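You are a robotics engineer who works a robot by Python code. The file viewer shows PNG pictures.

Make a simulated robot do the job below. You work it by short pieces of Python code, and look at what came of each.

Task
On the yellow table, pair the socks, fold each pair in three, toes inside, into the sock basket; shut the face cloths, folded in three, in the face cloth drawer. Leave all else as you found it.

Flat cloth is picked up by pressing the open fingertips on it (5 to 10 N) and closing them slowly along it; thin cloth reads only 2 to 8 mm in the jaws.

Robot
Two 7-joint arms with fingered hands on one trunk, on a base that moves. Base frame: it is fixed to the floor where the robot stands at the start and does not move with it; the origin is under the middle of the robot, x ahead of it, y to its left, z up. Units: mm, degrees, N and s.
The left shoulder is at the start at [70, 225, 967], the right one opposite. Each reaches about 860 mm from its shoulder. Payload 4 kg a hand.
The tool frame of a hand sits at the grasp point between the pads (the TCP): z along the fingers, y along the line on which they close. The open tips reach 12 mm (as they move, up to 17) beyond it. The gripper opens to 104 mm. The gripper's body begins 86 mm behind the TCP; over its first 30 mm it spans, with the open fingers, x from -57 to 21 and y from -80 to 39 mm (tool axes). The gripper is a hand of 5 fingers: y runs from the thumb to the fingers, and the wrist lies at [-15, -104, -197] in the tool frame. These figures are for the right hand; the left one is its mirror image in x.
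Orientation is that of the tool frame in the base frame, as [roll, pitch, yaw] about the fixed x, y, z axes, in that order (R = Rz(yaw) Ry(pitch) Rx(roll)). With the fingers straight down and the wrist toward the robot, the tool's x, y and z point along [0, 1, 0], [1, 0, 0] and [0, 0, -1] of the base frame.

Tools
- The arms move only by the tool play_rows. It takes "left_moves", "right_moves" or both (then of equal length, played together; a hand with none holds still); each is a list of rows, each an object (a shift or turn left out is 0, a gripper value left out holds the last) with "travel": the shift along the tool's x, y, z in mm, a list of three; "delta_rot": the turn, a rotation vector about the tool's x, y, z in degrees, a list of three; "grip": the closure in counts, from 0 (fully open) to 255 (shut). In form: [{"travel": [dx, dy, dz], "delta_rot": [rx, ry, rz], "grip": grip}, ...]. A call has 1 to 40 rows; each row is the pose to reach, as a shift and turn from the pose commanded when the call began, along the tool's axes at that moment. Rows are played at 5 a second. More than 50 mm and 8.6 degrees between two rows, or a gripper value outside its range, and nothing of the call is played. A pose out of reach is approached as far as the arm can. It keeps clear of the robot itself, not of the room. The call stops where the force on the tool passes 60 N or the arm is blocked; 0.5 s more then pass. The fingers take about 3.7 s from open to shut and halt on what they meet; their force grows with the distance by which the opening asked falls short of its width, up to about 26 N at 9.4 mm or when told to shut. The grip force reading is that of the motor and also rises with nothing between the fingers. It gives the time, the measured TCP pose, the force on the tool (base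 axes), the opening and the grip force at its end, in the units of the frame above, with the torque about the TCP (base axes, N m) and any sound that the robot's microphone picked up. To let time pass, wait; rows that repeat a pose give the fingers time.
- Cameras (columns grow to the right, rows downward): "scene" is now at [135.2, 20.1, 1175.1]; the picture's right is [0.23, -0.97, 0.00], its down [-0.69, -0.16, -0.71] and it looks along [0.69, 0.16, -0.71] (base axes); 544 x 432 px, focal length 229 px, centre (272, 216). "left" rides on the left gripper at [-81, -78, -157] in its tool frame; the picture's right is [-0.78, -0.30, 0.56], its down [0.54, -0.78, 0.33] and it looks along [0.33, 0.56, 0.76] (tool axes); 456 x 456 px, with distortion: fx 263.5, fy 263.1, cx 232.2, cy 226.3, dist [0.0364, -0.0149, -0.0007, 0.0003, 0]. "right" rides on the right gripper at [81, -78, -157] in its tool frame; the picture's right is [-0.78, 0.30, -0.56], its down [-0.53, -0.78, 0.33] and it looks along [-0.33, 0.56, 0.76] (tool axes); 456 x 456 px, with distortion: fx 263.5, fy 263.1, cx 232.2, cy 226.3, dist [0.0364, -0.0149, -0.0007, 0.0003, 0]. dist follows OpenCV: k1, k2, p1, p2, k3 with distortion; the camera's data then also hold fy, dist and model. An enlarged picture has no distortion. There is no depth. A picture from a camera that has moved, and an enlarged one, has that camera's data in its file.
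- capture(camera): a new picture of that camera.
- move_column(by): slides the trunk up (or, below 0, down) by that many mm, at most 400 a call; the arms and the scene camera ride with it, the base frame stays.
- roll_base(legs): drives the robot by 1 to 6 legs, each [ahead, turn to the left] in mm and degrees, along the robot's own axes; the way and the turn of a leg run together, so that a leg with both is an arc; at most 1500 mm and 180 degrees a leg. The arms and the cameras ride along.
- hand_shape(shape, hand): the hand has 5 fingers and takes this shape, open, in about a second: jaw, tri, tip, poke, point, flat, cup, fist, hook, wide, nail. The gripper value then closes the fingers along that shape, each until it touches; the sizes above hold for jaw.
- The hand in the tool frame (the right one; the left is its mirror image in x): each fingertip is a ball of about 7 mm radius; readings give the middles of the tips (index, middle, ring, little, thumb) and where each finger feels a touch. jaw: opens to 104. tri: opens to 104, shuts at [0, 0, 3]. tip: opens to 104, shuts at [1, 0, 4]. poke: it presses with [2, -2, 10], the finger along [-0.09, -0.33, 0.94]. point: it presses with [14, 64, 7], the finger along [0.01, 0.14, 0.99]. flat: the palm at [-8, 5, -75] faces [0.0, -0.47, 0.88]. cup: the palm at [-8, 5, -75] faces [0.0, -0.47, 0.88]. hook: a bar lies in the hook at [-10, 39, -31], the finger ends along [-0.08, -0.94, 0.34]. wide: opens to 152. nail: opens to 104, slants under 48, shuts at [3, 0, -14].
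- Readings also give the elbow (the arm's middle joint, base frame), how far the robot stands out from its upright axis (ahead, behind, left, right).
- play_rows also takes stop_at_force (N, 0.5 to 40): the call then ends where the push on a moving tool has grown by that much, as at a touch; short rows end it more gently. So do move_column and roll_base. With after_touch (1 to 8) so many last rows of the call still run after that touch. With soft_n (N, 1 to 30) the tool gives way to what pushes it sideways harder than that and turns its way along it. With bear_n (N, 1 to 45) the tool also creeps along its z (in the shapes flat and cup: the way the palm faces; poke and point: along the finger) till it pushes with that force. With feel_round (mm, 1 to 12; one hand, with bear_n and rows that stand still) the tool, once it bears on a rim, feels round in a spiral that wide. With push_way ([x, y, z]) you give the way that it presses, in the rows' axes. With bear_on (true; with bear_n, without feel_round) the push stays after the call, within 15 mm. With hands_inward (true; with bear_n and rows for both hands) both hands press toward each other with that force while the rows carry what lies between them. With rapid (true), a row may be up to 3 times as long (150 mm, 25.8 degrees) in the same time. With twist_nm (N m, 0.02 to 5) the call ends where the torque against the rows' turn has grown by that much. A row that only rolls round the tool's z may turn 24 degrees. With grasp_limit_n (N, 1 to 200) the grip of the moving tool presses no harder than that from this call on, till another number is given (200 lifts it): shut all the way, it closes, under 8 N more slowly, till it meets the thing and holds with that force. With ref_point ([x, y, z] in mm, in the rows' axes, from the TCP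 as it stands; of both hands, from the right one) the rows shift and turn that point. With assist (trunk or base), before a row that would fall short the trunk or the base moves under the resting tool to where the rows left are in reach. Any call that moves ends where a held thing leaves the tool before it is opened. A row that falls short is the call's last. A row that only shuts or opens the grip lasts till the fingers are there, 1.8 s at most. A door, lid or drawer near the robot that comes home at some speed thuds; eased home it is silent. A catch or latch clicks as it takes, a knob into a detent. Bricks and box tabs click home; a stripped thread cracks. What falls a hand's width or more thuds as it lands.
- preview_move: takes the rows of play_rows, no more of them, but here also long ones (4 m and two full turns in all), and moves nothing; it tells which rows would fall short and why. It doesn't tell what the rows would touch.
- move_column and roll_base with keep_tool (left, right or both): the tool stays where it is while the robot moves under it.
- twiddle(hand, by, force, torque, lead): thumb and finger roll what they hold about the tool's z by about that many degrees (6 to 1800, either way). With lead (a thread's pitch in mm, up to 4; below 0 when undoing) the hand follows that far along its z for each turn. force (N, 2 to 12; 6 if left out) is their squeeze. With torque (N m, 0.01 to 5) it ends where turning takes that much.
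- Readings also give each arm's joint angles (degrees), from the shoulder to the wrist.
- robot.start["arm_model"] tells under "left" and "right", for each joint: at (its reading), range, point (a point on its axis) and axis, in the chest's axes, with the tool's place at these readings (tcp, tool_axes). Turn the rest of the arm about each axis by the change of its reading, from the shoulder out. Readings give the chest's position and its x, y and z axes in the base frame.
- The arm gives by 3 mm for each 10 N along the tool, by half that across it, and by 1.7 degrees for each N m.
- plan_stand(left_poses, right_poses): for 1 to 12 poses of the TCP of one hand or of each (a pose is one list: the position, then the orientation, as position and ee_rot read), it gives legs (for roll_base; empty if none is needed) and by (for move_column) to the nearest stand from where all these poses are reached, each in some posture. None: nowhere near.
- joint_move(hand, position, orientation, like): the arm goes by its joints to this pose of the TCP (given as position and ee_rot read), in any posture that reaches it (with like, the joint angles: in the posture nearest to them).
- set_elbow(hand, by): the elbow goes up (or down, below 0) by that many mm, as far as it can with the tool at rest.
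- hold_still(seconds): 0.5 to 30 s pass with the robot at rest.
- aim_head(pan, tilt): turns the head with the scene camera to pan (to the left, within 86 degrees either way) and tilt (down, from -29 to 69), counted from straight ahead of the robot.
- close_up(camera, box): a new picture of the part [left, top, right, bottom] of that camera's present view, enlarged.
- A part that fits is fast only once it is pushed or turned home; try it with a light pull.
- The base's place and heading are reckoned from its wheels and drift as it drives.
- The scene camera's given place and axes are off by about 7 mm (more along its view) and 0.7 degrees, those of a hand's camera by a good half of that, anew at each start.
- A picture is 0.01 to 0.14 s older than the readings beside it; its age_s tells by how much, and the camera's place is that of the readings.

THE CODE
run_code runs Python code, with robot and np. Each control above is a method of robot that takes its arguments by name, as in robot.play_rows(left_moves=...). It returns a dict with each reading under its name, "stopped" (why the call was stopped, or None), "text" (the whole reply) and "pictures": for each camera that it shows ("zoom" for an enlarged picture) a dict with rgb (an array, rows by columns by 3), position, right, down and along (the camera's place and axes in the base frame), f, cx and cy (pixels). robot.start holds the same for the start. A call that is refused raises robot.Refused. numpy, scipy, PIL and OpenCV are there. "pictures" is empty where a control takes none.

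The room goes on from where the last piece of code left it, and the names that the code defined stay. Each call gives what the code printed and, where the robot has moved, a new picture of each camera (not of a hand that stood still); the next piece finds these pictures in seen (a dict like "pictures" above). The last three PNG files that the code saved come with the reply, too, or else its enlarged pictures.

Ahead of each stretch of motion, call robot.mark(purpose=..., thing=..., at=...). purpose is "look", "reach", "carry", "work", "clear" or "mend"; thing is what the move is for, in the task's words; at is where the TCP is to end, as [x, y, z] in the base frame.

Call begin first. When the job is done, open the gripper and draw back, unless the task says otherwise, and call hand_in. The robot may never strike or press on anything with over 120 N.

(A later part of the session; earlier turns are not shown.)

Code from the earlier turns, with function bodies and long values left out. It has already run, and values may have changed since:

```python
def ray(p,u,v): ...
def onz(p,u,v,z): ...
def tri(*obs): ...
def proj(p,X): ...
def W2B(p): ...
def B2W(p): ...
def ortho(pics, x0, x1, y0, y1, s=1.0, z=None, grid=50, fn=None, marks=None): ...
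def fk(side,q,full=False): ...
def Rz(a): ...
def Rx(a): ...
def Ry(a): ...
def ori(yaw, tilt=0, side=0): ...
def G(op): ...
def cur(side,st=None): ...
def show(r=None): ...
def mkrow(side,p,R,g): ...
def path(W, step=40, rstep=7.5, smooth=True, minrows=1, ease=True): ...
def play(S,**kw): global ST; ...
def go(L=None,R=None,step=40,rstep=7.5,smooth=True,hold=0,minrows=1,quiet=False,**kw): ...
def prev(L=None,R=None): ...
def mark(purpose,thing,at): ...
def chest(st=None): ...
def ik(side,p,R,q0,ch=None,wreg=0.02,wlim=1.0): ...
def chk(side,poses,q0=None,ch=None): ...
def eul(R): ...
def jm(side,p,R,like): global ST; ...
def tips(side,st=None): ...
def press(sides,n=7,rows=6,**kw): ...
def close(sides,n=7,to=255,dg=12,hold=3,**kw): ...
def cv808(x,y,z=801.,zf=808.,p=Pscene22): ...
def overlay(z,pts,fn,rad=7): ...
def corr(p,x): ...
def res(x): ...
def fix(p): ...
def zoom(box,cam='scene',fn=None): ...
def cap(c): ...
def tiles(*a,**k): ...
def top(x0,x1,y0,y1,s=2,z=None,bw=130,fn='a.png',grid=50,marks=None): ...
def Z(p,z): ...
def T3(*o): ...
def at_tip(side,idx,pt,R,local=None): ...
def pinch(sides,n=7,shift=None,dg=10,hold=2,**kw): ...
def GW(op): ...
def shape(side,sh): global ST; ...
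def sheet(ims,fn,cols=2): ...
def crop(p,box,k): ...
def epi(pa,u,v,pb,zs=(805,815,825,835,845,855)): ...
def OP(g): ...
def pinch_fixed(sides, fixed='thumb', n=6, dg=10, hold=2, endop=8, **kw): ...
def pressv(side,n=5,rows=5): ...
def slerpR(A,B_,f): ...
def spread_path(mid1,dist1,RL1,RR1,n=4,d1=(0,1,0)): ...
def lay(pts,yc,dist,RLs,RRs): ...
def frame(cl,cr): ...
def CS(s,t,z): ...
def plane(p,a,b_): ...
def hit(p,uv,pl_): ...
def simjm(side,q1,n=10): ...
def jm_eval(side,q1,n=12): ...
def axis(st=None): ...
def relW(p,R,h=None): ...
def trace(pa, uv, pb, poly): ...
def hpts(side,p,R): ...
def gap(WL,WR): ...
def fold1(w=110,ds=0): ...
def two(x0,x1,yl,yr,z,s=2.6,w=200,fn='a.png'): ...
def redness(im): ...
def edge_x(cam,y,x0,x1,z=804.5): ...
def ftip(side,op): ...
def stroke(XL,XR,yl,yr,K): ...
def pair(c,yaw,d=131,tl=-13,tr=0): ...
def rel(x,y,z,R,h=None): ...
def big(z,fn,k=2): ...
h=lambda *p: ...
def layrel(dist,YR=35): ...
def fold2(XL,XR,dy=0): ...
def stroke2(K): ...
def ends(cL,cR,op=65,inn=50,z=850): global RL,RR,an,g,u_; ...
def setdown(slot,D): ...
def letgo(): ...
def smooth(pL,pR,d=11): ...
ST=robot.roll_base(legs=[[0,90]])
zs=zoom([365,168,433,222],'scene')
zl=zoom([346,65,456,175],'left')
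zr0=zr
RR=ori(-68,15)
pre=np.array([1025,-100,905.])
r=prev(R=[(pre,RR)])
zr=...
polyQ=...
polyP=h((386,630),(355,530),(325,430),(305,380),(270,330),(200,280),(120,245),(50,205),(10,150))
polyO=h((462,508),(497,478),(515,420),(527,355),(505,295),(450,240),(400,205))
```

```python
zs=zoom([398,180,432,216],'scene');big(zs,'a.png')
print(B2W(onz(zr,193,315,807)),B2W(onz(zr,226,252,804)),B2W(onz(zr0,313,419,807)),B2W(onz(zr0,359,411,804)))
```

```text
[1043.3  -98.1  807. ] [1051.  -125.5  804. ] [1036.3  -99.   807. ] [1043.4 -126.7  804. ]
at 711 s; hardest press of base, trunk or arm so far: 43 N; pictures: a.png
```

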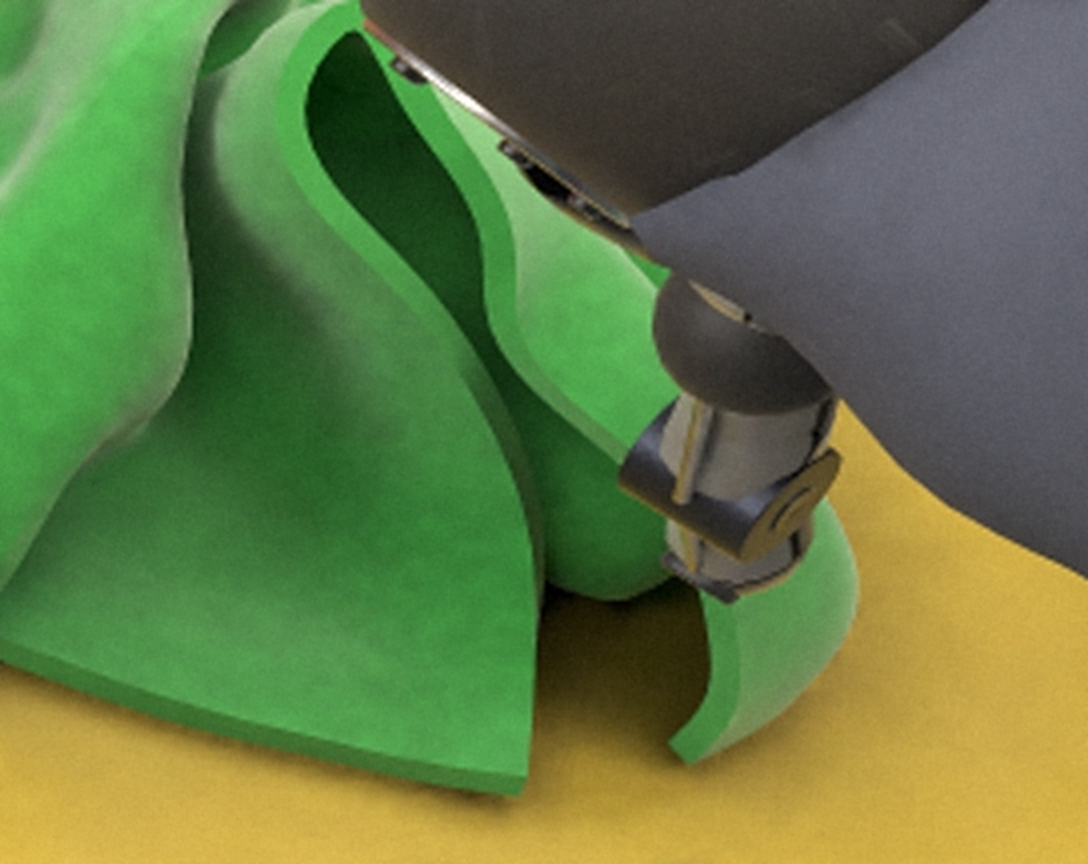

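```python
print('P');T3((zs,263,390),(zr,193,315));print('Q');T3((zs,340,376),(zr,226,252))
polyQ=h((452,503),(478,485),(484,450),(466,405),(425,375),(370,345),(300,310),(262,265),(240,205),(190,150),(120,85),(70,30))
for uv in h((710,720),(725,680),(720,615),(625,450),(570,410),(520,360),(500,290),(490,215),(430,120)):
    t=trace(zs,uv,zr,polyQ);print('edgeQ',np.array(uv)*2,t[0],t[1],t[2]*2)
for uv in h((535,700),(540,560),(515,460),(470,370),(410,290),(330,200)):
    t=trace(zs,uv,zr,polyP);print('edgeP',np.array(uv)*2,t[0],t[1],t[2]*2)
for uv in h((740,738),(800,690),(850,630),(858,580),(835,520)):
    t=trace(zs,uv,zr,polyO);print('outline',np.array(uv)*2,t[0],t[1],t[2]*2)
T3((zs,615/2,598/2),(zr,345/2,402/2))
```

```text
P
[1042.  -105.   804.7] [4.9, 4.9]
Q
[1050.2 -134.3  799.2] [4.5, 4.5]
edgeQ [710. 720.] 1.4 [1062.9 -152.4  791.9] [466.6 406.6]
edgeQ [725. 680.] 5.0 [1062.5 -147.7  800.9] [466.6 406.6]
edgeQ [720. 615.] 7.4 [1062.  -137.6  815.9] [466.6 406.6]
edgeQ [625. 450.] 4.2 [1061.1 -105.8  854.2] [466.6 406.6]
edgeQ [570. 410.] 0.0 [1061.   -95.6  863.9] [466.6 406.6]
edgeQ [520. 360.] 0.0 [1053.6  -76.5  882.5] [480.7 469.3]
edgeQ [500. 290.] 0.0 [1054.5  -67.9  895.3] [482.3 459.7]
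edgeQ [490. 215.] 0.2 [1059.5  -64.   904.5] [468.5 411.2]
edgeQ [430. 120.] 0.0 [1054.7  -43.4  927.2] [481.3 465.7]
edgeP [535. 700.] 3.6 [1088.1 -148.2  766. ] [306.4 383.4]
edgeP [540. 560.] 8.6 [1084.  -125.8  803.6] [305. 380.]
edgeP [515. 460.] 8.6 [1080.8 -107.9  829.8] [305. 380.]
edgeP [470. 370.] 6.0 [1078.3  -90.8  852.6] [305. 380.]
edgeP [410. 290.] 1.6 [1075.4  -73.8  873.1] [307.1 385.2]
edgeP [330. 200.] 0.0 [1052.1  -34.8  915.7] [376.4 599. ]
outline [740. 738.] 0.0 [1053.6 -149.7  799.5] [511.9 430. ]
outline [800. 690.] 0.0 [1061.  -160.9  801.1] [524.5 368.4]
outline [850. 630.] 2.8 [1075.3 -175.8  796.5] [505. 295.]
outline [858. 580.] 6.6 [1074.4 -168.3  807.9] [505. 295.]
outline [835. 520.] 7.6 [1073.3 -155.9  822.6] [505. 295.]
[1076.4 -131.9  802.6] [6.4, 6.4]
at 711 s; hardest press of base, trunk or arm so far: 43 N; pictures: none, as the robot has not moved
```

```python
Pw=onz(zr,193,315,807);Qw=onz(zr,226,252,804)
def reg(p,pairs):
    q=dict(p);d=np.mean([np.array(uv)-proj(p,X)[0][0] for X,uv in pairs],0);print('shift',d,[np.array(uv)-proj(p,X)[0][0]-d for X,uv in pairs])
    q['cx']=p['cx']+d[0];q['cy']=p['cy']+d[1];return q
zs2=reg(zs,[(Pw,(263,390)),(Qw,(340,376))]);zr02=reg(zr0,[(Pw,(313,419)),(Qw,(359,411))])
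for uv in h((710,720),(725,680),(720,615),(625,450),(570,410),(520,360),(500,290),(490,215),(430,120)):
    t=trace(zs2,uv,zr,polyQ);print('edgeQ',np.array(uv)*2,t[0],t[1],t[2]*2)
for uv in h((742,808),(757,775),(761,730),(757,680),(735,625),(705,560),(702,510),(708,460),(695,400)):
    t=trace(zr02,uv,zr,polyQ);print('edgeQ r',np.array(uv)*2,t[0],t[1],t[2]*2)
for uv in h((535,700),(540,560),(515,460),(470,370),(410,290),(330,200)):
    t=trace(zs2,uv,zr,polyP);print('edgeP',np.array(uv)*2,t[0],t[1],t[2]*2)
for uv in h((740,738),(800,690),(850,630),(858,580),(835,520)):
    t=trace(zs2,uv,zr,polyO);print('outline',np.array(uv)*2,t[0],t[1],t[2]*2)
T3((zs2,615/2,598/2),(zr,345/2,402/2))
```

```text
shift [40.9  6.5] [array([ 0.4, -1.3]), array([-0.4,  1.3])]
shift [ 4.1 16. ] [array([-0.4, -0.2]), array([0.4, 0.2])]
edgeQ [710. 720.] 0.0 [1050.7 -126.1  811.1] [474.4 487.5]
edgeQ [725. 680.] 0.0 [1053.1 -126.1  817.2] [481.7 463.3]
edgeQ [720. 615.] 0.0 [1057.2 -122.3  826.8] [477.8 434.5]
edgeQ [625. 450.] 0.0 [1052.8  -86.5  867.8] [479.4 476.6]
edgeQ [570. 410.] 0.0 [1052.8  -74.9  876.2] [452.9 502.4]
edgeQ [520. 360.] 0.0 [1137.5 -142.   793.8] [175.5 136.6]
edgeQ [500. 290.] 0.0 [1128.4 -122.8  819.6] [177.9 138.8]
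edgeQ [490. 215.] 0.0 [1080.8  -71.1  885.2] [307.2 313.6]
edgeQ [430. 120.] 0.0 [1124.5  -91.8  859.9] [124.8  89.5]
edgeQ r [742. 808.] 0.0 [1050.7 -126.1  812.8] [478.2 483.8]
edgeQ r [757. 775.] 0.0 [1054.2 -123.7  822.6] [483.4 453.6]
edgeQ r [761. 730.] 0.0 [1057.9 -115.8  835.8] [475.9 429.8]
edgeQ r [757. 680.] 0.0 [1056.2  -97.6  858.5] [480.3 440.7]
edgeQ r [735. 625.] 0.0 [1052.5  -74.3  882.3] [475.3 486.9]
edgeQ r [705. 560.] 0.0 [1087.3  -94.9  851.5] [300. 310.]
edgeQ r [702. 510.] 0.0 [1091.   -86.6  863.4] [272.5 277.4]
edgeQ r [708. 460.] 0.0 [1079.7  -64.9  893.6] [304.8 312.4]
edgeQ r [695. 400.] 0.0 [1120.1  -90.2  862.6] [144.1 107.4]
edgeP [535. 700.] 0.0 [1057.8 -105.   807.9] [357.1 536.9]
edgeP [540. 560.] 0.0 [1077.3 -109.7  816.2] [318.1 412.8]
edgeP [515. 460.] 0.0 [1075.9  -94.   840.1] [316.  407.6]
edgeP [470. 370.] 0.0 [1062.5  -66.2  874. ] [343.6 492.1]
edgeP [410. 290.] 0.0 [1104.4  -87.6  845.6] [164.1 264.3]
edgeP [330. 200.] 0.0 [1115.3  -76.6  853.3] [ 62.1 211.9]
outline [740. 738.] 0.2 [1049.2 -130.9  808.6] [489.8 484.2]
outline [800. 690.] 0.0 [1054.2 -139.7  813.2] [513.1 426. ]
outline [850. 630.] 0.0 [1061.2 -147.5  817.9] [525.3 364. ]
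outline [858. 580.] 0.0 [1069.1 -151.3  819.6] [513.3 317.8]
outline [835. 520.] 0.0 [1071.5 -143.3  830.4] [507.3 301.2]
[1076.7 -123.   807.4] [1.7, 1.7]
at 711 s; hardest press of base, trunk or arm so far: 43 N; pictures: none, as the robot has not moved
```

```python
RR=ori(-74,6);gp=np.array([1065,-133,827.]);g=G(48)
WR=[(gp+[-3,3,40],RR,g),(gp,RR,g)];r=prev(R=WR)
if 'every row' in r['text']:
    mark('reach','green face cloth corner',gp)
    go(R=WR,step=22,stop_at_force=10)
    z1=zoom([130,190,310,370],'right')
    close(['right'],n=0,grasp_limit_n=15,dg=14,hold=1)
    z2=zoom([130,190,310,370],'right')
    sheet([z1['rgb'],z2['rgb']],'a.png')
```

```text
every row is in reach
right fingertips at the last pose, as now bent (base frame): [[1067.0, 216.0, 826.0], [1053.0, 206.0, 826.0], [1040.0, 195.0, 830.0], [1029.0, 187.0, 842.0], [1034.0, 252.0, 822.0]]
t 715.3 stopped: None
  left [ 983.7  423.1 1009. ] yaw -31 z [0.16, -0.36, -0.92] F [0.2 1.2 1.9] open 42.1 gf 0.0 q [77, 46, -86, 118, 40, -44, 66]
  right [1065.5 -133.4  827.2] yaw -74 z [0.03, -0.1, -0.99] F [-0.8  0.6  0.9] open 47.0 gf 0.0 q [51, 41, -53, 57, 18, -78, 89]
t 718.6 stopped: None
  left [ 983.6  423.2 1009. ] yaw -31 z [0.16, -0.36, -0.92] F [0.2 1.2 2. ] open 42.1 gf 0.1 q [77, 46, -86, 118, 40, -44, 66]
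  right [1065.4 -133.4  827.4] yaw -74 z [0.03, -0.1, -0.99] F [-0.8  0.7  0.8] open 10.2 gf 15.1 q [51, 41, -53, 57, 18, -78, 89]
at 719 s; hardest press of base, trunk or arm so far: 43 N; pictures: scene, right, a.png
```

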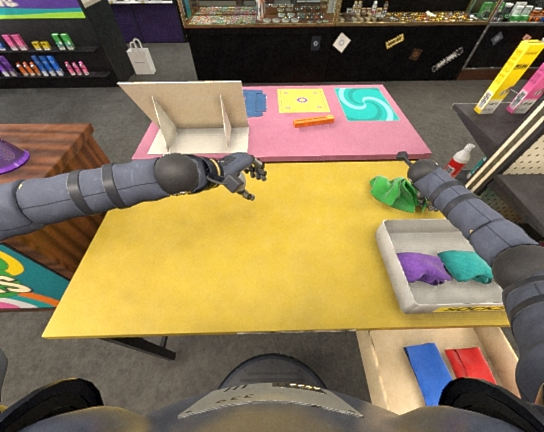

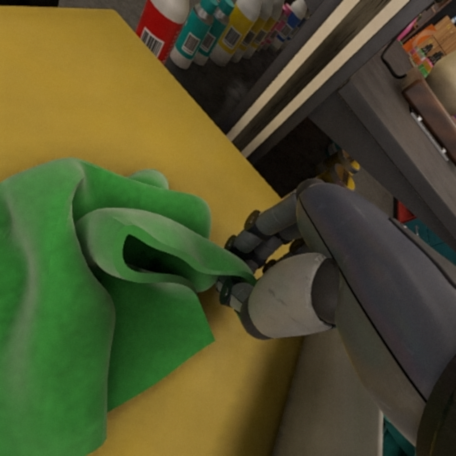

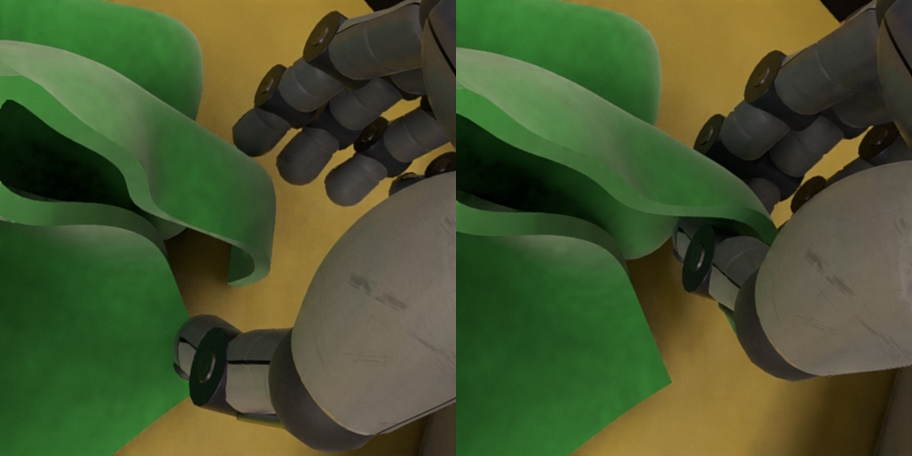

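```python
pr,Rr=cur('right');pl,Rl=cur('left')
fR=rel(655,-85,1240,ori(-14,28));fL=rel(575,75,1095,ori(42,0,-72))
WR=[(pr+[5,12,70],Rr),(Z(pr+[15,120,0],1060),slerpR(Rr,fR[1],.5)),(Z(pr+[25,270,0],1200),slerpR(Rr,fR[1],.85)),fR]
WL=[(pl+(fL[0]-pl)*f,slerpR(Rl,fL[1],f)) for f in (.1,.5,.8,1)]
gap(WL,WR);r=prev(L=WL,R=WR)
if 'every row' in r['text']:
    mark('carry','green face cloth',fR[0])
    go(L=WL,R=WR,step=36,hold=5)
    a=cap('scene');u0=proj(a,W2B(fR[0]-[0,0,160]))[0][0]
    zs=zoom([int(u0[0]-60),max(0,int(u0[1]-80)),int(u0[0]+60),int(u0[1]+70)],'scene');big(zs,'a.png')
```

```text
gap,dist [(377, 585), (375, 571), (370, 556), (361, 537), (350, 514), (331, 489), (312, 466), (298, 443), (288, 422), (280, 400), (260, 379), (239, 356), (215, 330), (192, 303), (167, 275), (143, 245), (131, 230)]
every row is in reach
left fingertips at the last pose, as now bent (base frame): [[826.0, 796.0, 1100.0], [822.0, 800.0, 1084.0], [815.0, 804.0, 1069.0], [801.0, 814.0, 1059.0], [794.0, 748.0, 1094.0]]
right fingertips at the last pose, as now bent (base frame): [[942.0, 652.0, 1242.0], [942.0, 635.0, 1244.0], [940.0, 617.0, 1244.0], [937.0, 603.0, 1256.0], [928.0, 646.0, 1240.0]]
t 724.2 stopped: None
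  left [1019.1  458.8 1095.5] yaw 40 z [0.61, -0.73, -0.31] F [-0.7 -1.1 -0.5] open 42.2 gf 0.0 q [45, 40, -55, 128, -2, -72, 140]
  right [1093.6  295.5 1240.2] yaw -16 z [0.45, -0.12, -0.88] F [-2.2 -0.7  0.8] open 9.0 gf 14.9 q [87, 18, -59, 96, 22, -103, 62]
at 725 s; hardest press of base, trunk or arm so far: 43 N; pictures: scene, right, left, a.png
```

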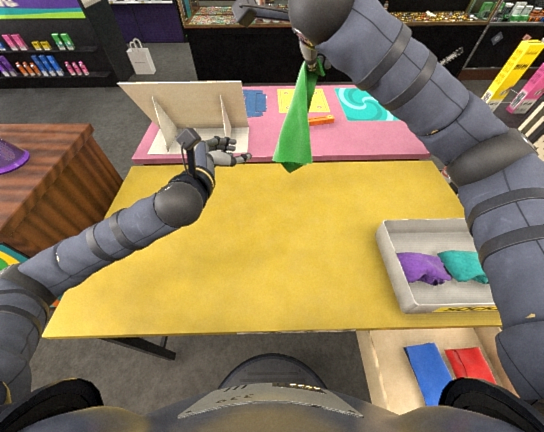

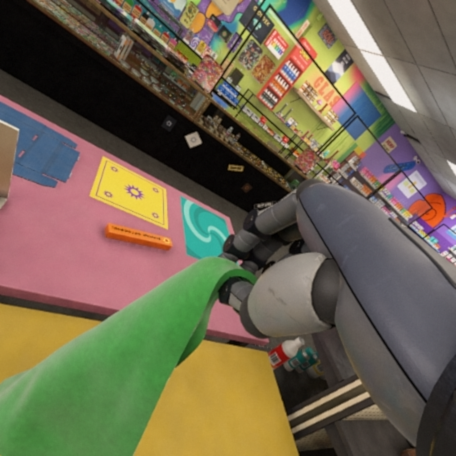

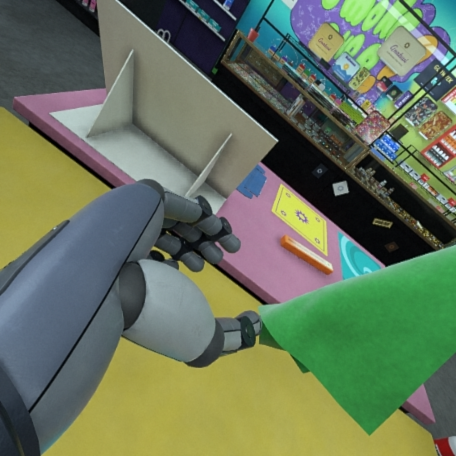

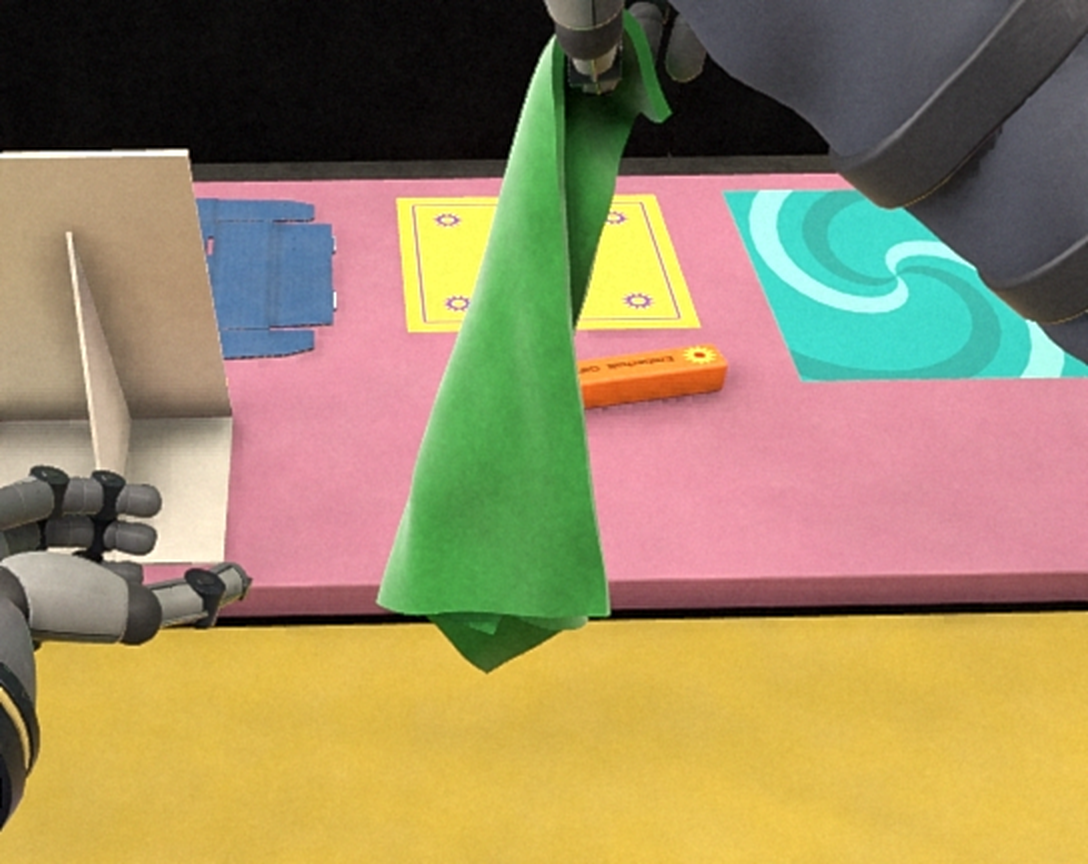

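```python
zl=zoom([240,280,420,456],'left');zs=zoom([265,120,325,180],'scene');sheet([zs['rgb'],zl['rgb']],'a.png')
for p_,o in [((1090,280,1200),(-50,-10,-25)),((1090,250,1190),(-70,-10,-20)),((1080,250,1180),(-95,-20,0)),((1080,200,1170),(-115,-28,0)),((1060,280,1200),(-60,0,-35))]:
    print(o,end=' ');chk('right',[(p_,ori(*o))])
```

```text
(-50, -10, -25) right [1090  280 1200] q [ 106  -17  -60    7   30 -114   49] err 7.4 margin 1 elbow [ 807.  278. 1311.]
(-70, -10, -20) right [1090  250 1190] q [ 109  -13 -120    7   94 -115   69] err 9.5 margin 0 elbow [ 814.  254. 1309.]
(-95, -20, 0) right [1080  250 1180] q [ 109   12  -91   49   88 -115  127] err 0.0 margin 0 elbow [ 816.  118. 1321.]
(-115, -28, 0) right [1080  200 1170] q [ 105   22  -84   55   89 -115  146] err 0.0 margin 0 elbow [ 808.   62. 1299.]
(-60, 0, -35) right [1060  280 1200] q [ 114  -19 -147   20  112 -115   62] err 14.3 margin 0 elbow [ 799.  282. 1328.]
at 728 s; hardest press of base, trunk or arm so far: 43 N; pictures: a.png
```

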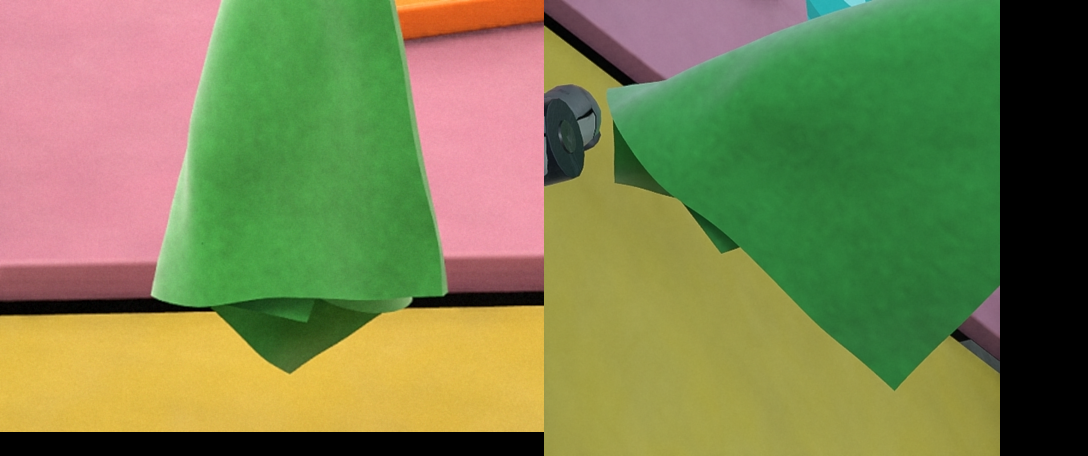

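```python
P_=T3((zs,446,294),(zl,894-544,390));print('C');C_=T3((zs,290,373),(zl,615-544,183));print('other');T3((zs,307,321),(zl,722-544,253))
pB=[(446,294),(380,297),(300,297),(240,302),(195,305),(153,295)]
for uv in [(840-544,345),(790-544,295),(740-544,245),(680-544,198),(630-544,145)]: print(trace(zl,uv,zs,pB)[:2])
for uv in [(940-544,342),(995-544,290)]: print('up',trace(zl,uv,zs,[(446,294),(438,220),(420,140),(410,70),(397,0)])[:2])
pr,Rr=cur('right');print(P_-pr)
qR=np.array(ST['right_joint angles'],float)
chk('right',[((1060,300,1240),ori(20,28)),((1020,330,1240),ori(55,28)),((980,350,1240),ori(90,28)),((950,350,1240),ori(120,28)),((930,350,1240),ori(145,28)),((910,350,1240),ori(165,28))])
```

```text
[1019.9  262.9 1054.1] [1.0, 1.0]
C
[1140.4  294.3  912. ] [2.5, 2.5]
other
[1059.4  303.4 1011.3] [0.7, 0.7]
(0.0, array([1019.1,  291.8, 1055.6]))
(0.0, array([1032.9,  302.6, 1044.8]))
(0.0, array([1050.7,  313.1, 1030.5]))
(0.0, array([1060. ,  337.2, 1021.1]))
(0.4, array([1075.1,  359.5, 1012.7]))
up (0.2, array([1027.9,  267.3, 1076.4]))
up (0.4, array([1033. ,  276.3, 1104.3]))
[ -73.7  -32.6 -186.1]
right [1060  300 1240] q [ 79  32 -47 107  46 -78  38] err 0.0 margin 37 elbow [ 786.    2. 1173.]
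right [1020  330 1240] q [ 72  30 -34  99  78 -72  -1] err 0.0 margin 43 elbow [ 784.    8. 1141.]
right [ 980  350 1240] q [ 73  21 -29  82 104 -88 -34] err 0.0 margin 27 elbow [ 807.   56. 1143.]
right [ 950  350 1240] q [  82   15  -37   62  123 -106  -55] err 0.0 margin 9 elbow [ 826.   91. 1185.]
right [ 930  350 1240] q [ 104   13  -88   46  164 -115  -87] err 2.6 margin 0 elbow [ 822.  109. 1294.]
right [ 910  350 1240] q [ 106   15  -90   58  164 -115  -95] err 40.8 margin 0 elbow [ 818.  101. 1304.]
at 728 s; hardest press of base, trunk or arm so far: 43 N; pictures: none, as the robot has not moved
```

```python
c,Rc=chest();qL=np.array(ST['left_joint angles'],float)
for dz in (0,120,200):
  ch=(c+[0,0,dz],Rc)
  for p_ in [(1090,290,1150),(1060,200,1150),(1020,250,1150)]:
    out=[]
    for o in [(-85,10),(-100,10),(-100,-5)]:
        q,e,m,el=ik('right',p_,ori(*o),qR,ch);out.append('%s e%.0f m%.0f q6 %.0f q7 %.0f'%(o,e,m,q[5],q[6]))
    gL=np.array(p_)+[-25,55,-168];q,e,m,el=ik('left',gL,ori(52,0,-72),qL,ch)
    print(dz,p_,' | '.join(out),'| L e%.0f m%.0f'%(e,m),np.round(q))
```

```text
0 (1090, 290, 1150) (-85, 10) e0 m0 q6 -115 q7 116 | (-100, 10) e10 m0 q6 -115 q7 116 | (-100, -5) e0 m0 q6 -115 q7 123 | L e0 m23 [ 38.  11. -63.  98. -31. -75. 149.]
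0 (1060, 200, 1150) (-85, 10) e0 m0 q6 -115 q7 125 | (-100, 10) e0 m0 q6 -115 q7 130 | (-100, -5) e0 m0 q6 -115 q7 133 | L e0 m20 [ 40.  -2. -69.  89. -35. -81. 152.]
0 (1020, 250, 1150) (-85, 10) e0 m0 q6 -115 q7 135 | (-100, 10) e0 m0 q6 -115 q7 139 | (-100, -5) e0 m0 q6 -115 q7 145 | L e0 m23 [ 34.   6. -69. 104. -37. -85. 149.]
120 (1090, 290, 1150) (-85, 10) e0 m0 q6 -115 q7 124 | (-100, 10) e2 m0 q6 -115 q7 117 | (-100, -5) e0 m0 q6 -115 q7 134 | L e0 m9 [ 29.   8. -64.  81. -45. -62. 163.]
120 (1060, 200, 1150) (-85, 10) e0 m0 q6 -115 q7 132 | (-100, 10) e0 m0 q6 -115 q7 139 | (-100, -5) e0 m0 q6 -115 q7 140 | L e0 m6 [ 31.  -4. -70.  72. -48. -68. 166.]
120 (1020, 250, 1150) (-85, 10) e0 m0 q6 -115 q7 143 | (-100, 10) e0 m0 q6 -115 q7 150 | (-100, -5) e0 m0 q6 -115 q7 152 | L e0 m9 [ 25.   5. -70.  87. -49. -72. 163.]
200 (1090, 290, 1150) (-85, 10) e0 m0 q6 -115 q7 121 | (-100, 10) e6 m2 q6 -110 q7 121 | (-100, -5) e0 m0 q6 -115 q7 130 | L e0 m0 [ 20.  -1. -52.  64. -66. -47. 172.]
200 (1060, 200, 1150) (-85, 10) e0 m0 q6 -115 q7 132 | (-100, 10) e0 m0 q6 -115 q7 140 | (-100, -5) e0 m0 q6 -115 q7 139 | L e3 m0 [ 14. -19. -37.  54. -88. -43. 172.]
200 (1020, 250, 1150) (-85, 10) e0 m0 q6 -115 q7 144 | (-100, 10) e0 m0 q6 -115 q7 152 | (-100, -5) e0 m0 q6 -115 q7 152 | L e0 m0 [ 16.  -1. -61.  71. -66. -58. 172.]
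at 728 s; hardest press of base, trunk or arm so far: 43 N; pictures: none, as the robot has not moved
```

```python
for uv in [(614-544,160),(613-544,135),(613-544,122)]: print('left edge',trace(zl,uv,zs,[(290,373),(265,355),(240,333),(215,308),(195,290)]))
for uv in [(640-544,188),(660-544,193),(676-544,198)]: print('right edge',trace(zl,uv,zs,[(290,373),(320,355),(350,335),(380,313)]))
zs=zoom([275,152,311,180],'scene');zl=zoom([245,305,315,375],'left');sheet([zs['rgb'],zl['rgb']],'a.png')
```

```text
left edge (0.0, array([1155.9,  296.6,  906.6]), array([278.8, 364.9]))
left edge (0.0, array([1150.3,  316. ,  930. ]), array([241.7, 334.5]))
left edge (0.0, array([1149.9,  323.6,  939.3]), array([226.2, 319.2]))
right edge (0.2, array([1133.1,  288.7,  926.6]), array([304.5, 364.3]))
right edge (0.2, array([1131.9,  280.3,  934.7]), array([325.2, 351.6]))
right edge (0.2, array([1128.9,  275. ,  942.7]), array([339.7, 341.9]))
at 728 s; hardest press of base, trunk or arm so far: 43 N; pictures: a.png
```

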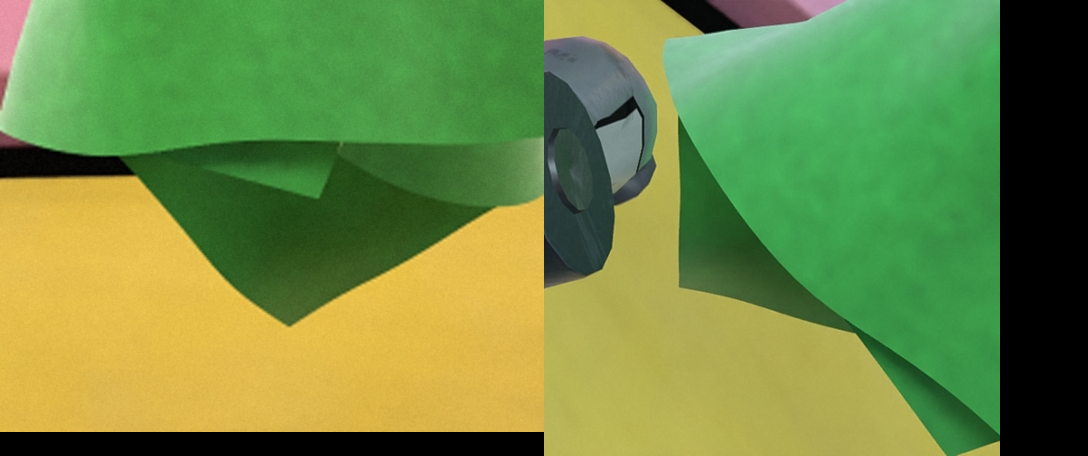

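```python
pl,Rl=cur('left');pr,Rr=cur('right')
pR=np.array([1045,300,1318.]);RRh=ori(32,28);RL=ori(30,0,-106)
Cn=pR+Rz(48)@(C_-pr);g_=Cn+[-1.5,2.6,29];pre=g_-85*RL[:,2];print(Cn,g_,pre)
WL=[(Z((pl+pre)/2+[-10,12,0],1035),slerpR(Rl,RL,.55)),(pre,RL,G(40))];WR=[((pr+pR)/2+[0,0,10],slerpR(Rr,RRh,.5)),(pR,RRh)]
gap(WL,WR);chk('left',[WL[0],(pre,RL),(g_,RL)]);chk('right',WR);r=prev(L=WL,R=WR)
if 'every row' in r['text']:
    mark('reach','green face cloth corner',g_)
    r=go(L=WL,R=WR,step=22,rstep=6,hold=5)
    a=cap('scene');u0=proj(a,W2B(Cn+[0,0,40]))[0][0]
    zl=zoom([200,180,380,360],'left');zs=zoom([int(u0[0]-35),int(u0[1]-35),int(u0[0]+35),int(u0[1]+25)],'scene');sheet([zs['rgb'],zl['rgb']],'a.png')
```

```text
[1077.2  334.   989.8] [1075.7  336.6 1018.8] [1034.8  407.4  995.3]
gap,dist [(151, 241), (194, 262), (238, 281), (268, 298), (283, 313), (296, 326), (306, 336), (310, 340)]
left [1017.  445. 1035.] q [ 16  30 -39 118 -29 -36 150] err 0.0 margin 22 elbow [620. 773. 939.]
left [1035.  407.  995.] q [  4   1 -18  97 -33   2 136] err 0.0 margin 24 elbow [562. 623. 889.]
left [1076.  337. 1019.] q [ 13 -10 -19  87 -35   1 130] err 0.0 margin 13 elbow [607. 560. 904.]
right [1069.  298. 1289.] q [ 88  27 -50 101  40 -89  45] err 0.0 margin 26 elbow [ 805.   31. 1218.]
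right [1045.  300. 1318.] q [ 86  30 -39  98  62 -80  22] err 0.0 margin 35 elbow [ 795.   10. 1210.]
every row is in reach
left fingertips at the last pose, as now bent (base frame): [[859.0, 752.0, 1002.0], [863.0, 749.0, 986.0], [864.0, 748.0, 969.0], [859.0, 755.0, 952.0], [822.0, 707.0, 995.0]]
right fingertips at the last pose, as now bent (base frame): [[886.0, 646.0, 1320.0], [898.0, 633.0, 1321.0], [909.0, 620.0, 1322.0], [918.0, 609.0, 1333.0], [881.0, 633.0, 1319.0]]
t 731.0 stopped: None
  left [1034.5  407.5  995.4] yaw -150 z [0.48, -0.84, 0.27] F [-0.8 -1.2 -3.8] open 39.9 gf 0.0 q [4, 1, -18, 97, -52, 3, 154]
  right [1045.   300.4 1318.4] yaw 32 z [0.4, 0.24, -0.88] F [-0.9 -1.9  0.7] open 5.0 gf 15.5 q [86, 31, -40, 98, 63, -79, 23]
at 732 s; hardest press of base, trunk or arm so far: 43 N; pictures: scene, right, left, a.png
```

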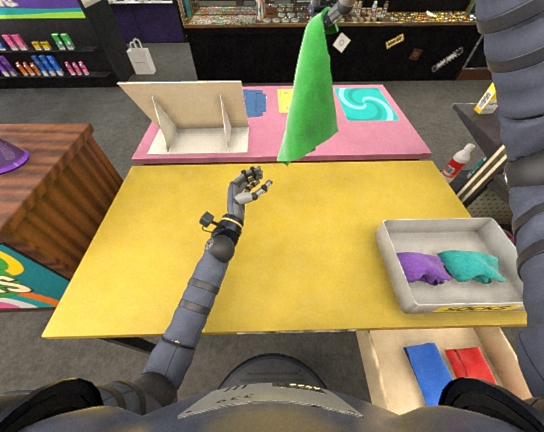

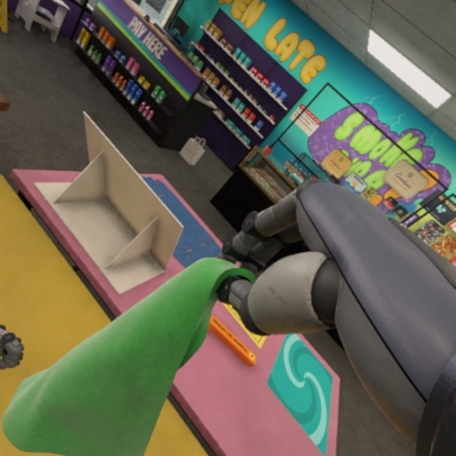

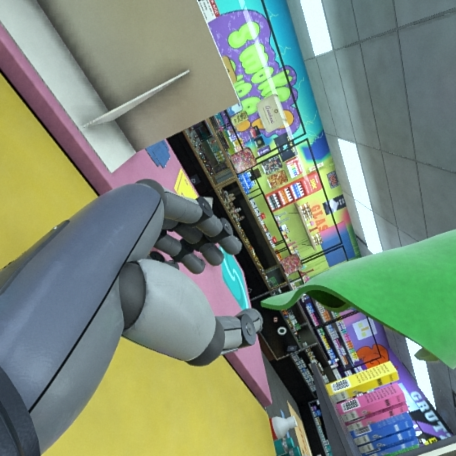

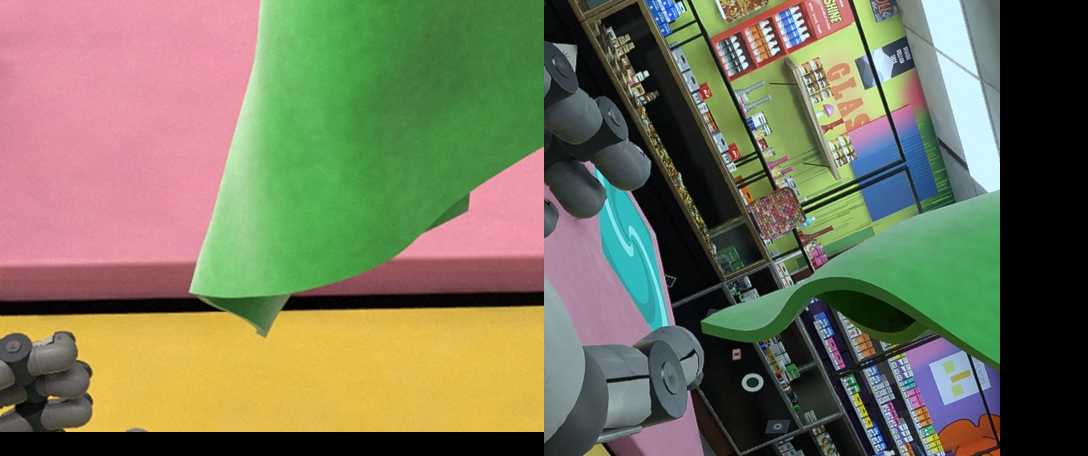

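```python
ims=[zoom([240,250,330,340],'left')['rgb'][::2,::2] for i in range(4)];sheet(ims,'b.png',cols=4)
zl=zoom([240,240,360,360],'left');zs=zoom([268,140,308,172],'scene');sheet([zs['rgb'],zl['rgb']],'a.png')
```

```text
at 734 s; hardest press of base, trunk or arm so far: 43 N; pictures: b.png, a.png
```

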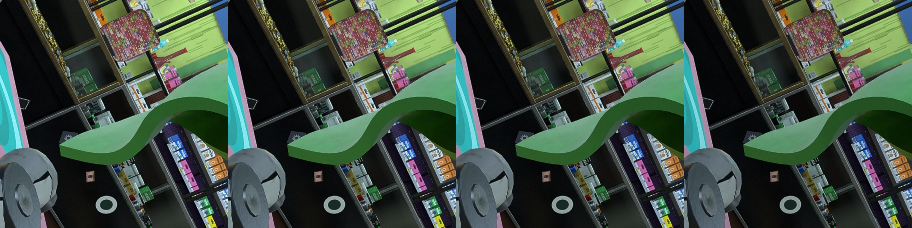

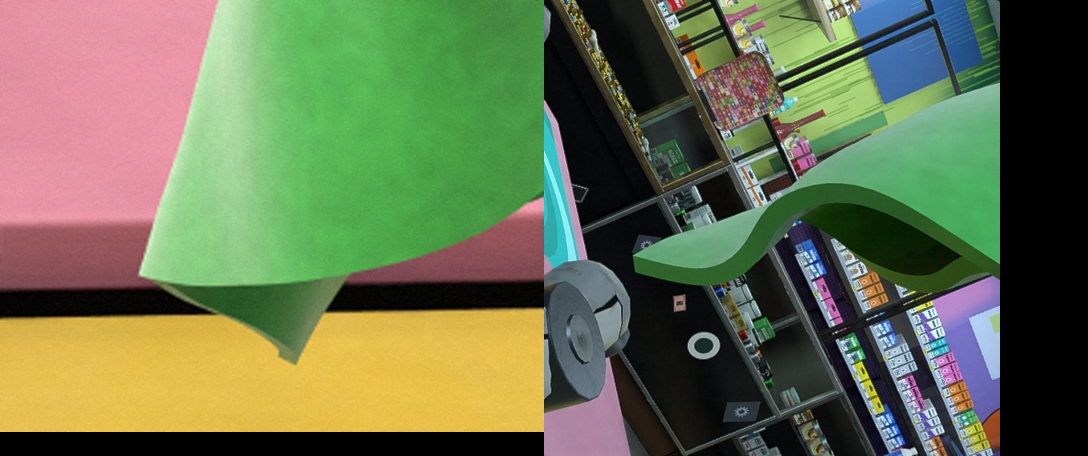

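```python
C_=T3((zs,290,360),(zl,635-544,262))
pE=[(290,360),(280,348),(255,328),(220,311),(185,297),(150,280),(141,272)]
for uv in [(670-544,272),(710-544,276),(745-544,256),(770-544,225),(800-544,198),(835-544,192)]: print('edge',trace(zl,uv,zs,pE))
for uv in [(665-544,236),(700-544,226),(740-544,212)]: print('far',trace(zl,uv,zs,[(296,364),(315,325),(335,295),(350,275)]))
```

```text
[1070.7  330.6  995.7] [0.1, 0.1]
edge (0.0, array([1061.7,  331.9, 1003.6]), array([289.3, 359.2]))
edge (0.0, array([1053.4,  334.4, 1012.7]), array([282.8, 351.3]))
edge (0.0, array([1048.9,  340.7, 1022.5]), array([255., 328.]))
edge (0.0, array([1045.5,  349.9, 1030.6]), array([211.6, 307.6]))
edge (0.0, array([1041. ,  358.2, 1038.7]), array([171.7, 290.6]))
edge (0.0, array([1035.1,  361.9, 1045.3]), array([154.8, 282.3]))
far (0.0, array([1088.8,  317. , 1003.2]), array([349.5, 275.7]))
far (5.2, array([1081.6,  319.5, 1011.9]), array([350., 275.]))
far (11.4, array([1073.7,  322.7, 1021.5]), array([350., 275.]))
at 734 s; hardest press of base, trunk or arm so far: 43 N; pictures: none, as the robot has not moved
```

```python
g_=np.array([1061,320,1022.]);RL=ori(30,4,-103)
WL=[(g_-RL[:,2]*48,RL,G(42)),(g_,RL,G(40))];r=prev(L=WL)
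if 'every row' in r['text']:
    mark('reach','green face cloth corner',g_)
    go(L=WL,step=26)
    z1=zoom([184,190,384,390],'left');zs=zoom([258,135,318,185],'scene')
    sheet([zs['rgb'],z1['rgb']],'a.png')
```

```text
every row is in reach
left fingertips at the last pose, as now bent (base frame): [[912.0, 676.0, 1031.0], [915.0, 675.0, 1014.0], [917.0, 676.0, 997.0], [912.0, 684.0, 981.0], [877.0, 634.0, 1021.0]]
t 735.8 stopped: None
  left [1061.4  319.7 1022.1] yaw -134 z [0.47, -0.85, 0.22] F [ 0.7 -1.6 -2.9] open 39.9 gf 0.1 q [13, -6, -26, 89, -79, -5, 172]
  right [1045.   300.3 1318.4] yaw 32 z [0.4, 0.24, -0.88] F [-1.8 -0.2  1.6] open 5.0 gf 15.1 q [86, 31, -40, 98, 63, -79, 23]
at 736 s; hardest press of base, trunk or arm so far: 43 N; pictures: scene, left, a.png
```

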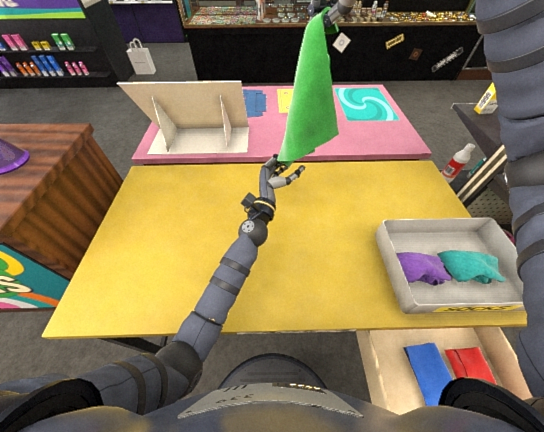

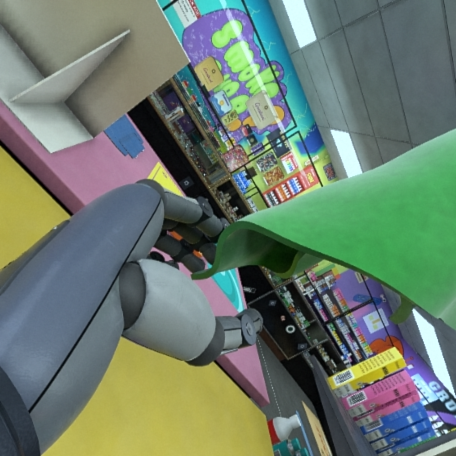

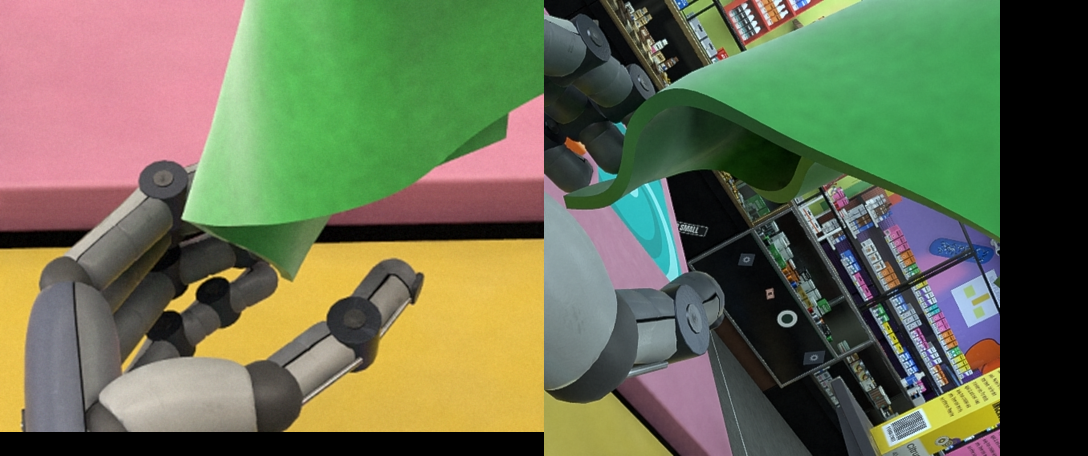

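```python
close(['left'],n=0,grasp_limit_n=14,dg=14,hold=1)
z2=zoom([160,190,340,370],'left');zs=zoom([258,135,318,185],'scene');sheet([zs['rgb'],z2['rgb']],'a.png')
pl,Rl=cur('left');pr,Rr=cur('right')
fL=rel(660,60,1235,ori(-5,28));fR=rel(575,-105,1088,ori(-36,0,70))
RLm=ori(-3,26)
WL=[((1068,385,1075),slerpR(Rl,RLm,.4),255),((1085,440,1165),slerpR(Rl,RLm,.85),255),(fL[0]+[0,5,-5],slerpR(RLm,fL[1],.3),255),(fL[0],slerpR(RLm,fL[1],.6),255),(*fL,255)]
WR=[((1060,225,1285),ori(20,26),255),((1070,180,1215),ori(6,20,10),255),((1070,185,1140),ori(-8,12,28),255),((1055,190,1110),ori(-20,6,45),G(40)),(*fR,G(42))]
gap(WL,WR);r=prev(L=WL,R=WR)
```

```text
t 740.4 stopped: None
  left [1061.4  319.8 1021.7] yaw -134 z [0.47, -0.85, 0.22] F [-0.1 -2.6 -1.7] open 5.7 gf 13.6 q [13, -6, -26, 89, -79, -5, 172]
  right [1045.2  300.2 1318.5] yaw 32 z [0.4, 0.24, -0.88] F [-1.4 -1.2  1.6] open 5.0 gf 14.7 q [86, 31, -40, 98, 63, -79, 23]
gap,dist [(263, 293), (255, 285), (248, 278), (243, 273), (238, 268), (231, 264), (217, 262), (204, 262), (191, 264), (178, 266), (162, 267), (143, 266), (131, 262), (127, 268), (130, 277), (135, 279), (140, 281), (144, 281), (148, 282), (152, 282), (157, 283), (161, 284), (168, 282), (166, 272), (160, 258), (154, 243), (152, 237)]
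every row is in reach
left fingertips at the last pose, as now bent (base frame): [[903.0, 782.0, 1236.0], [897.0, 798.0, 1237.0], [890.0, 814.0, 1237.0], [883.0, 828.0, 1249.0], [889.0, 784.0, 1231.0]]
right fingertips at the last pose, as now bent (base frame): [[873.0, 604.0, 1093.0], [868.0, 599.0, 1076.0], [863.0, 591.0, 1061.0], [860.0, 575.0, 1052.0], [859.0, 603.0, 1090.0]]
at 741 s; hardest press of base, trunk or arm so far: 43 N; pictures: scene, left, a.png
```

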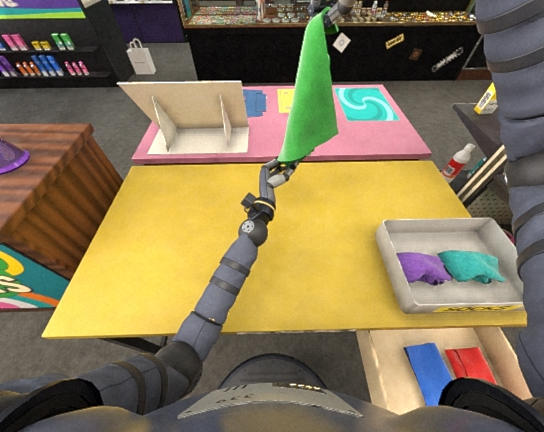

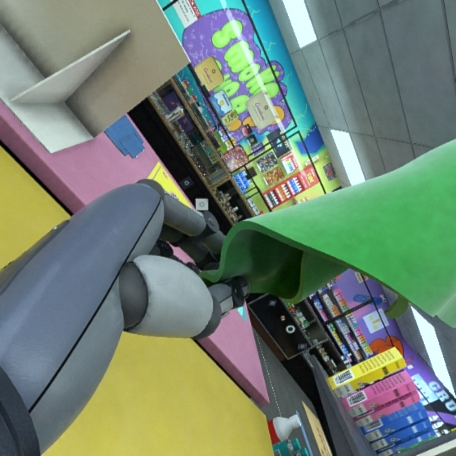

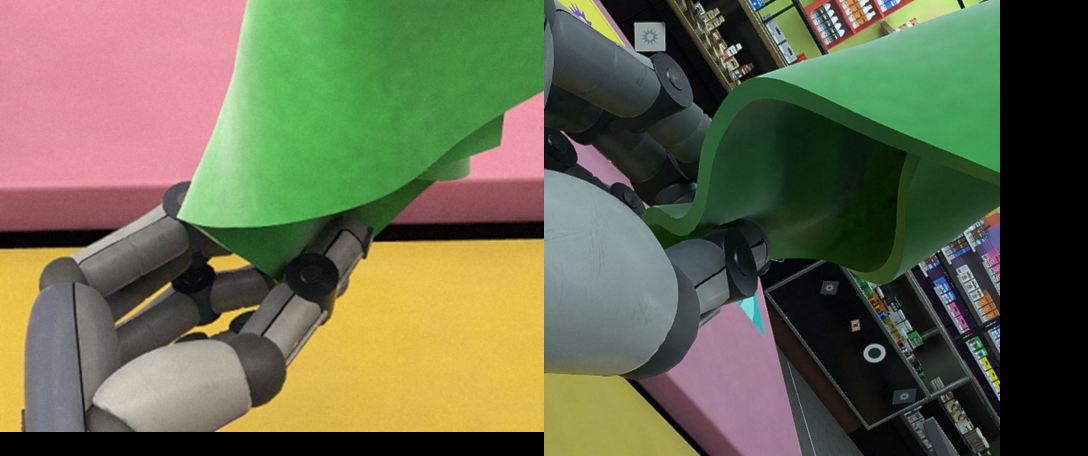

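```python
mark('carry','green face cloth',fL[0])
go(L=WL[:4],R=WR[:4],step=36,rstep=8,hold=1)
mark('reach','green face cloth corner',fR[0]+[70,90,-40])
if ST['right_opening']>25:
    go(L=WL[4:],R=WR[4:],step=30,hold=5)
    a=cap('scene');u0=proj(a,W2B(fL[0]-[0,30,160]))[0][0]
    zs=zoom([int(u0[0]-60),max(0,int(u0[1]-75)),int(u0[0]+60),int(u0[1]+75)],'scene');big(zs,'a.png')
```

```text
t 746.1 stopped: None
  left [1103.9  441.  1235.4] yaw -5 z [0.45, -0.04, -0.89] F [-1.3  0.8 -0.3] open 5.3 gf 14.1 q [97, 27, -73, 97, 41, -80, 63]
  right [1054.8  190.1 1109.4] yaw -14 z [0.31, 0.64, -0.7] F [-1.6 -0.8  1.2] open 40.4 gf 0.1 q [46, 47, -28, 111, 51, -65, 72]
t 748.4 stopped: None
  left [1103.5  440.  1234.7] yaw -7 z [0.47, -0.06, -0.88] F [-2.4 -0.7  0.1] open 5.3 gf 13.6 q [97, 28, -73, 98, 40, -78, 63]
  right [1013.7  278.5 1087.9] yaw -38 z [0.57, 0.74, -0.34] F [-2.1 -0.1  0.6] open 42.5 gf 0.1 q [24, 30, -26, 128, 11, -64, 108]
at 749 s; hardest press of base, trunk or arm so far: 43 N; pictures: scene, right, left, a.png
```

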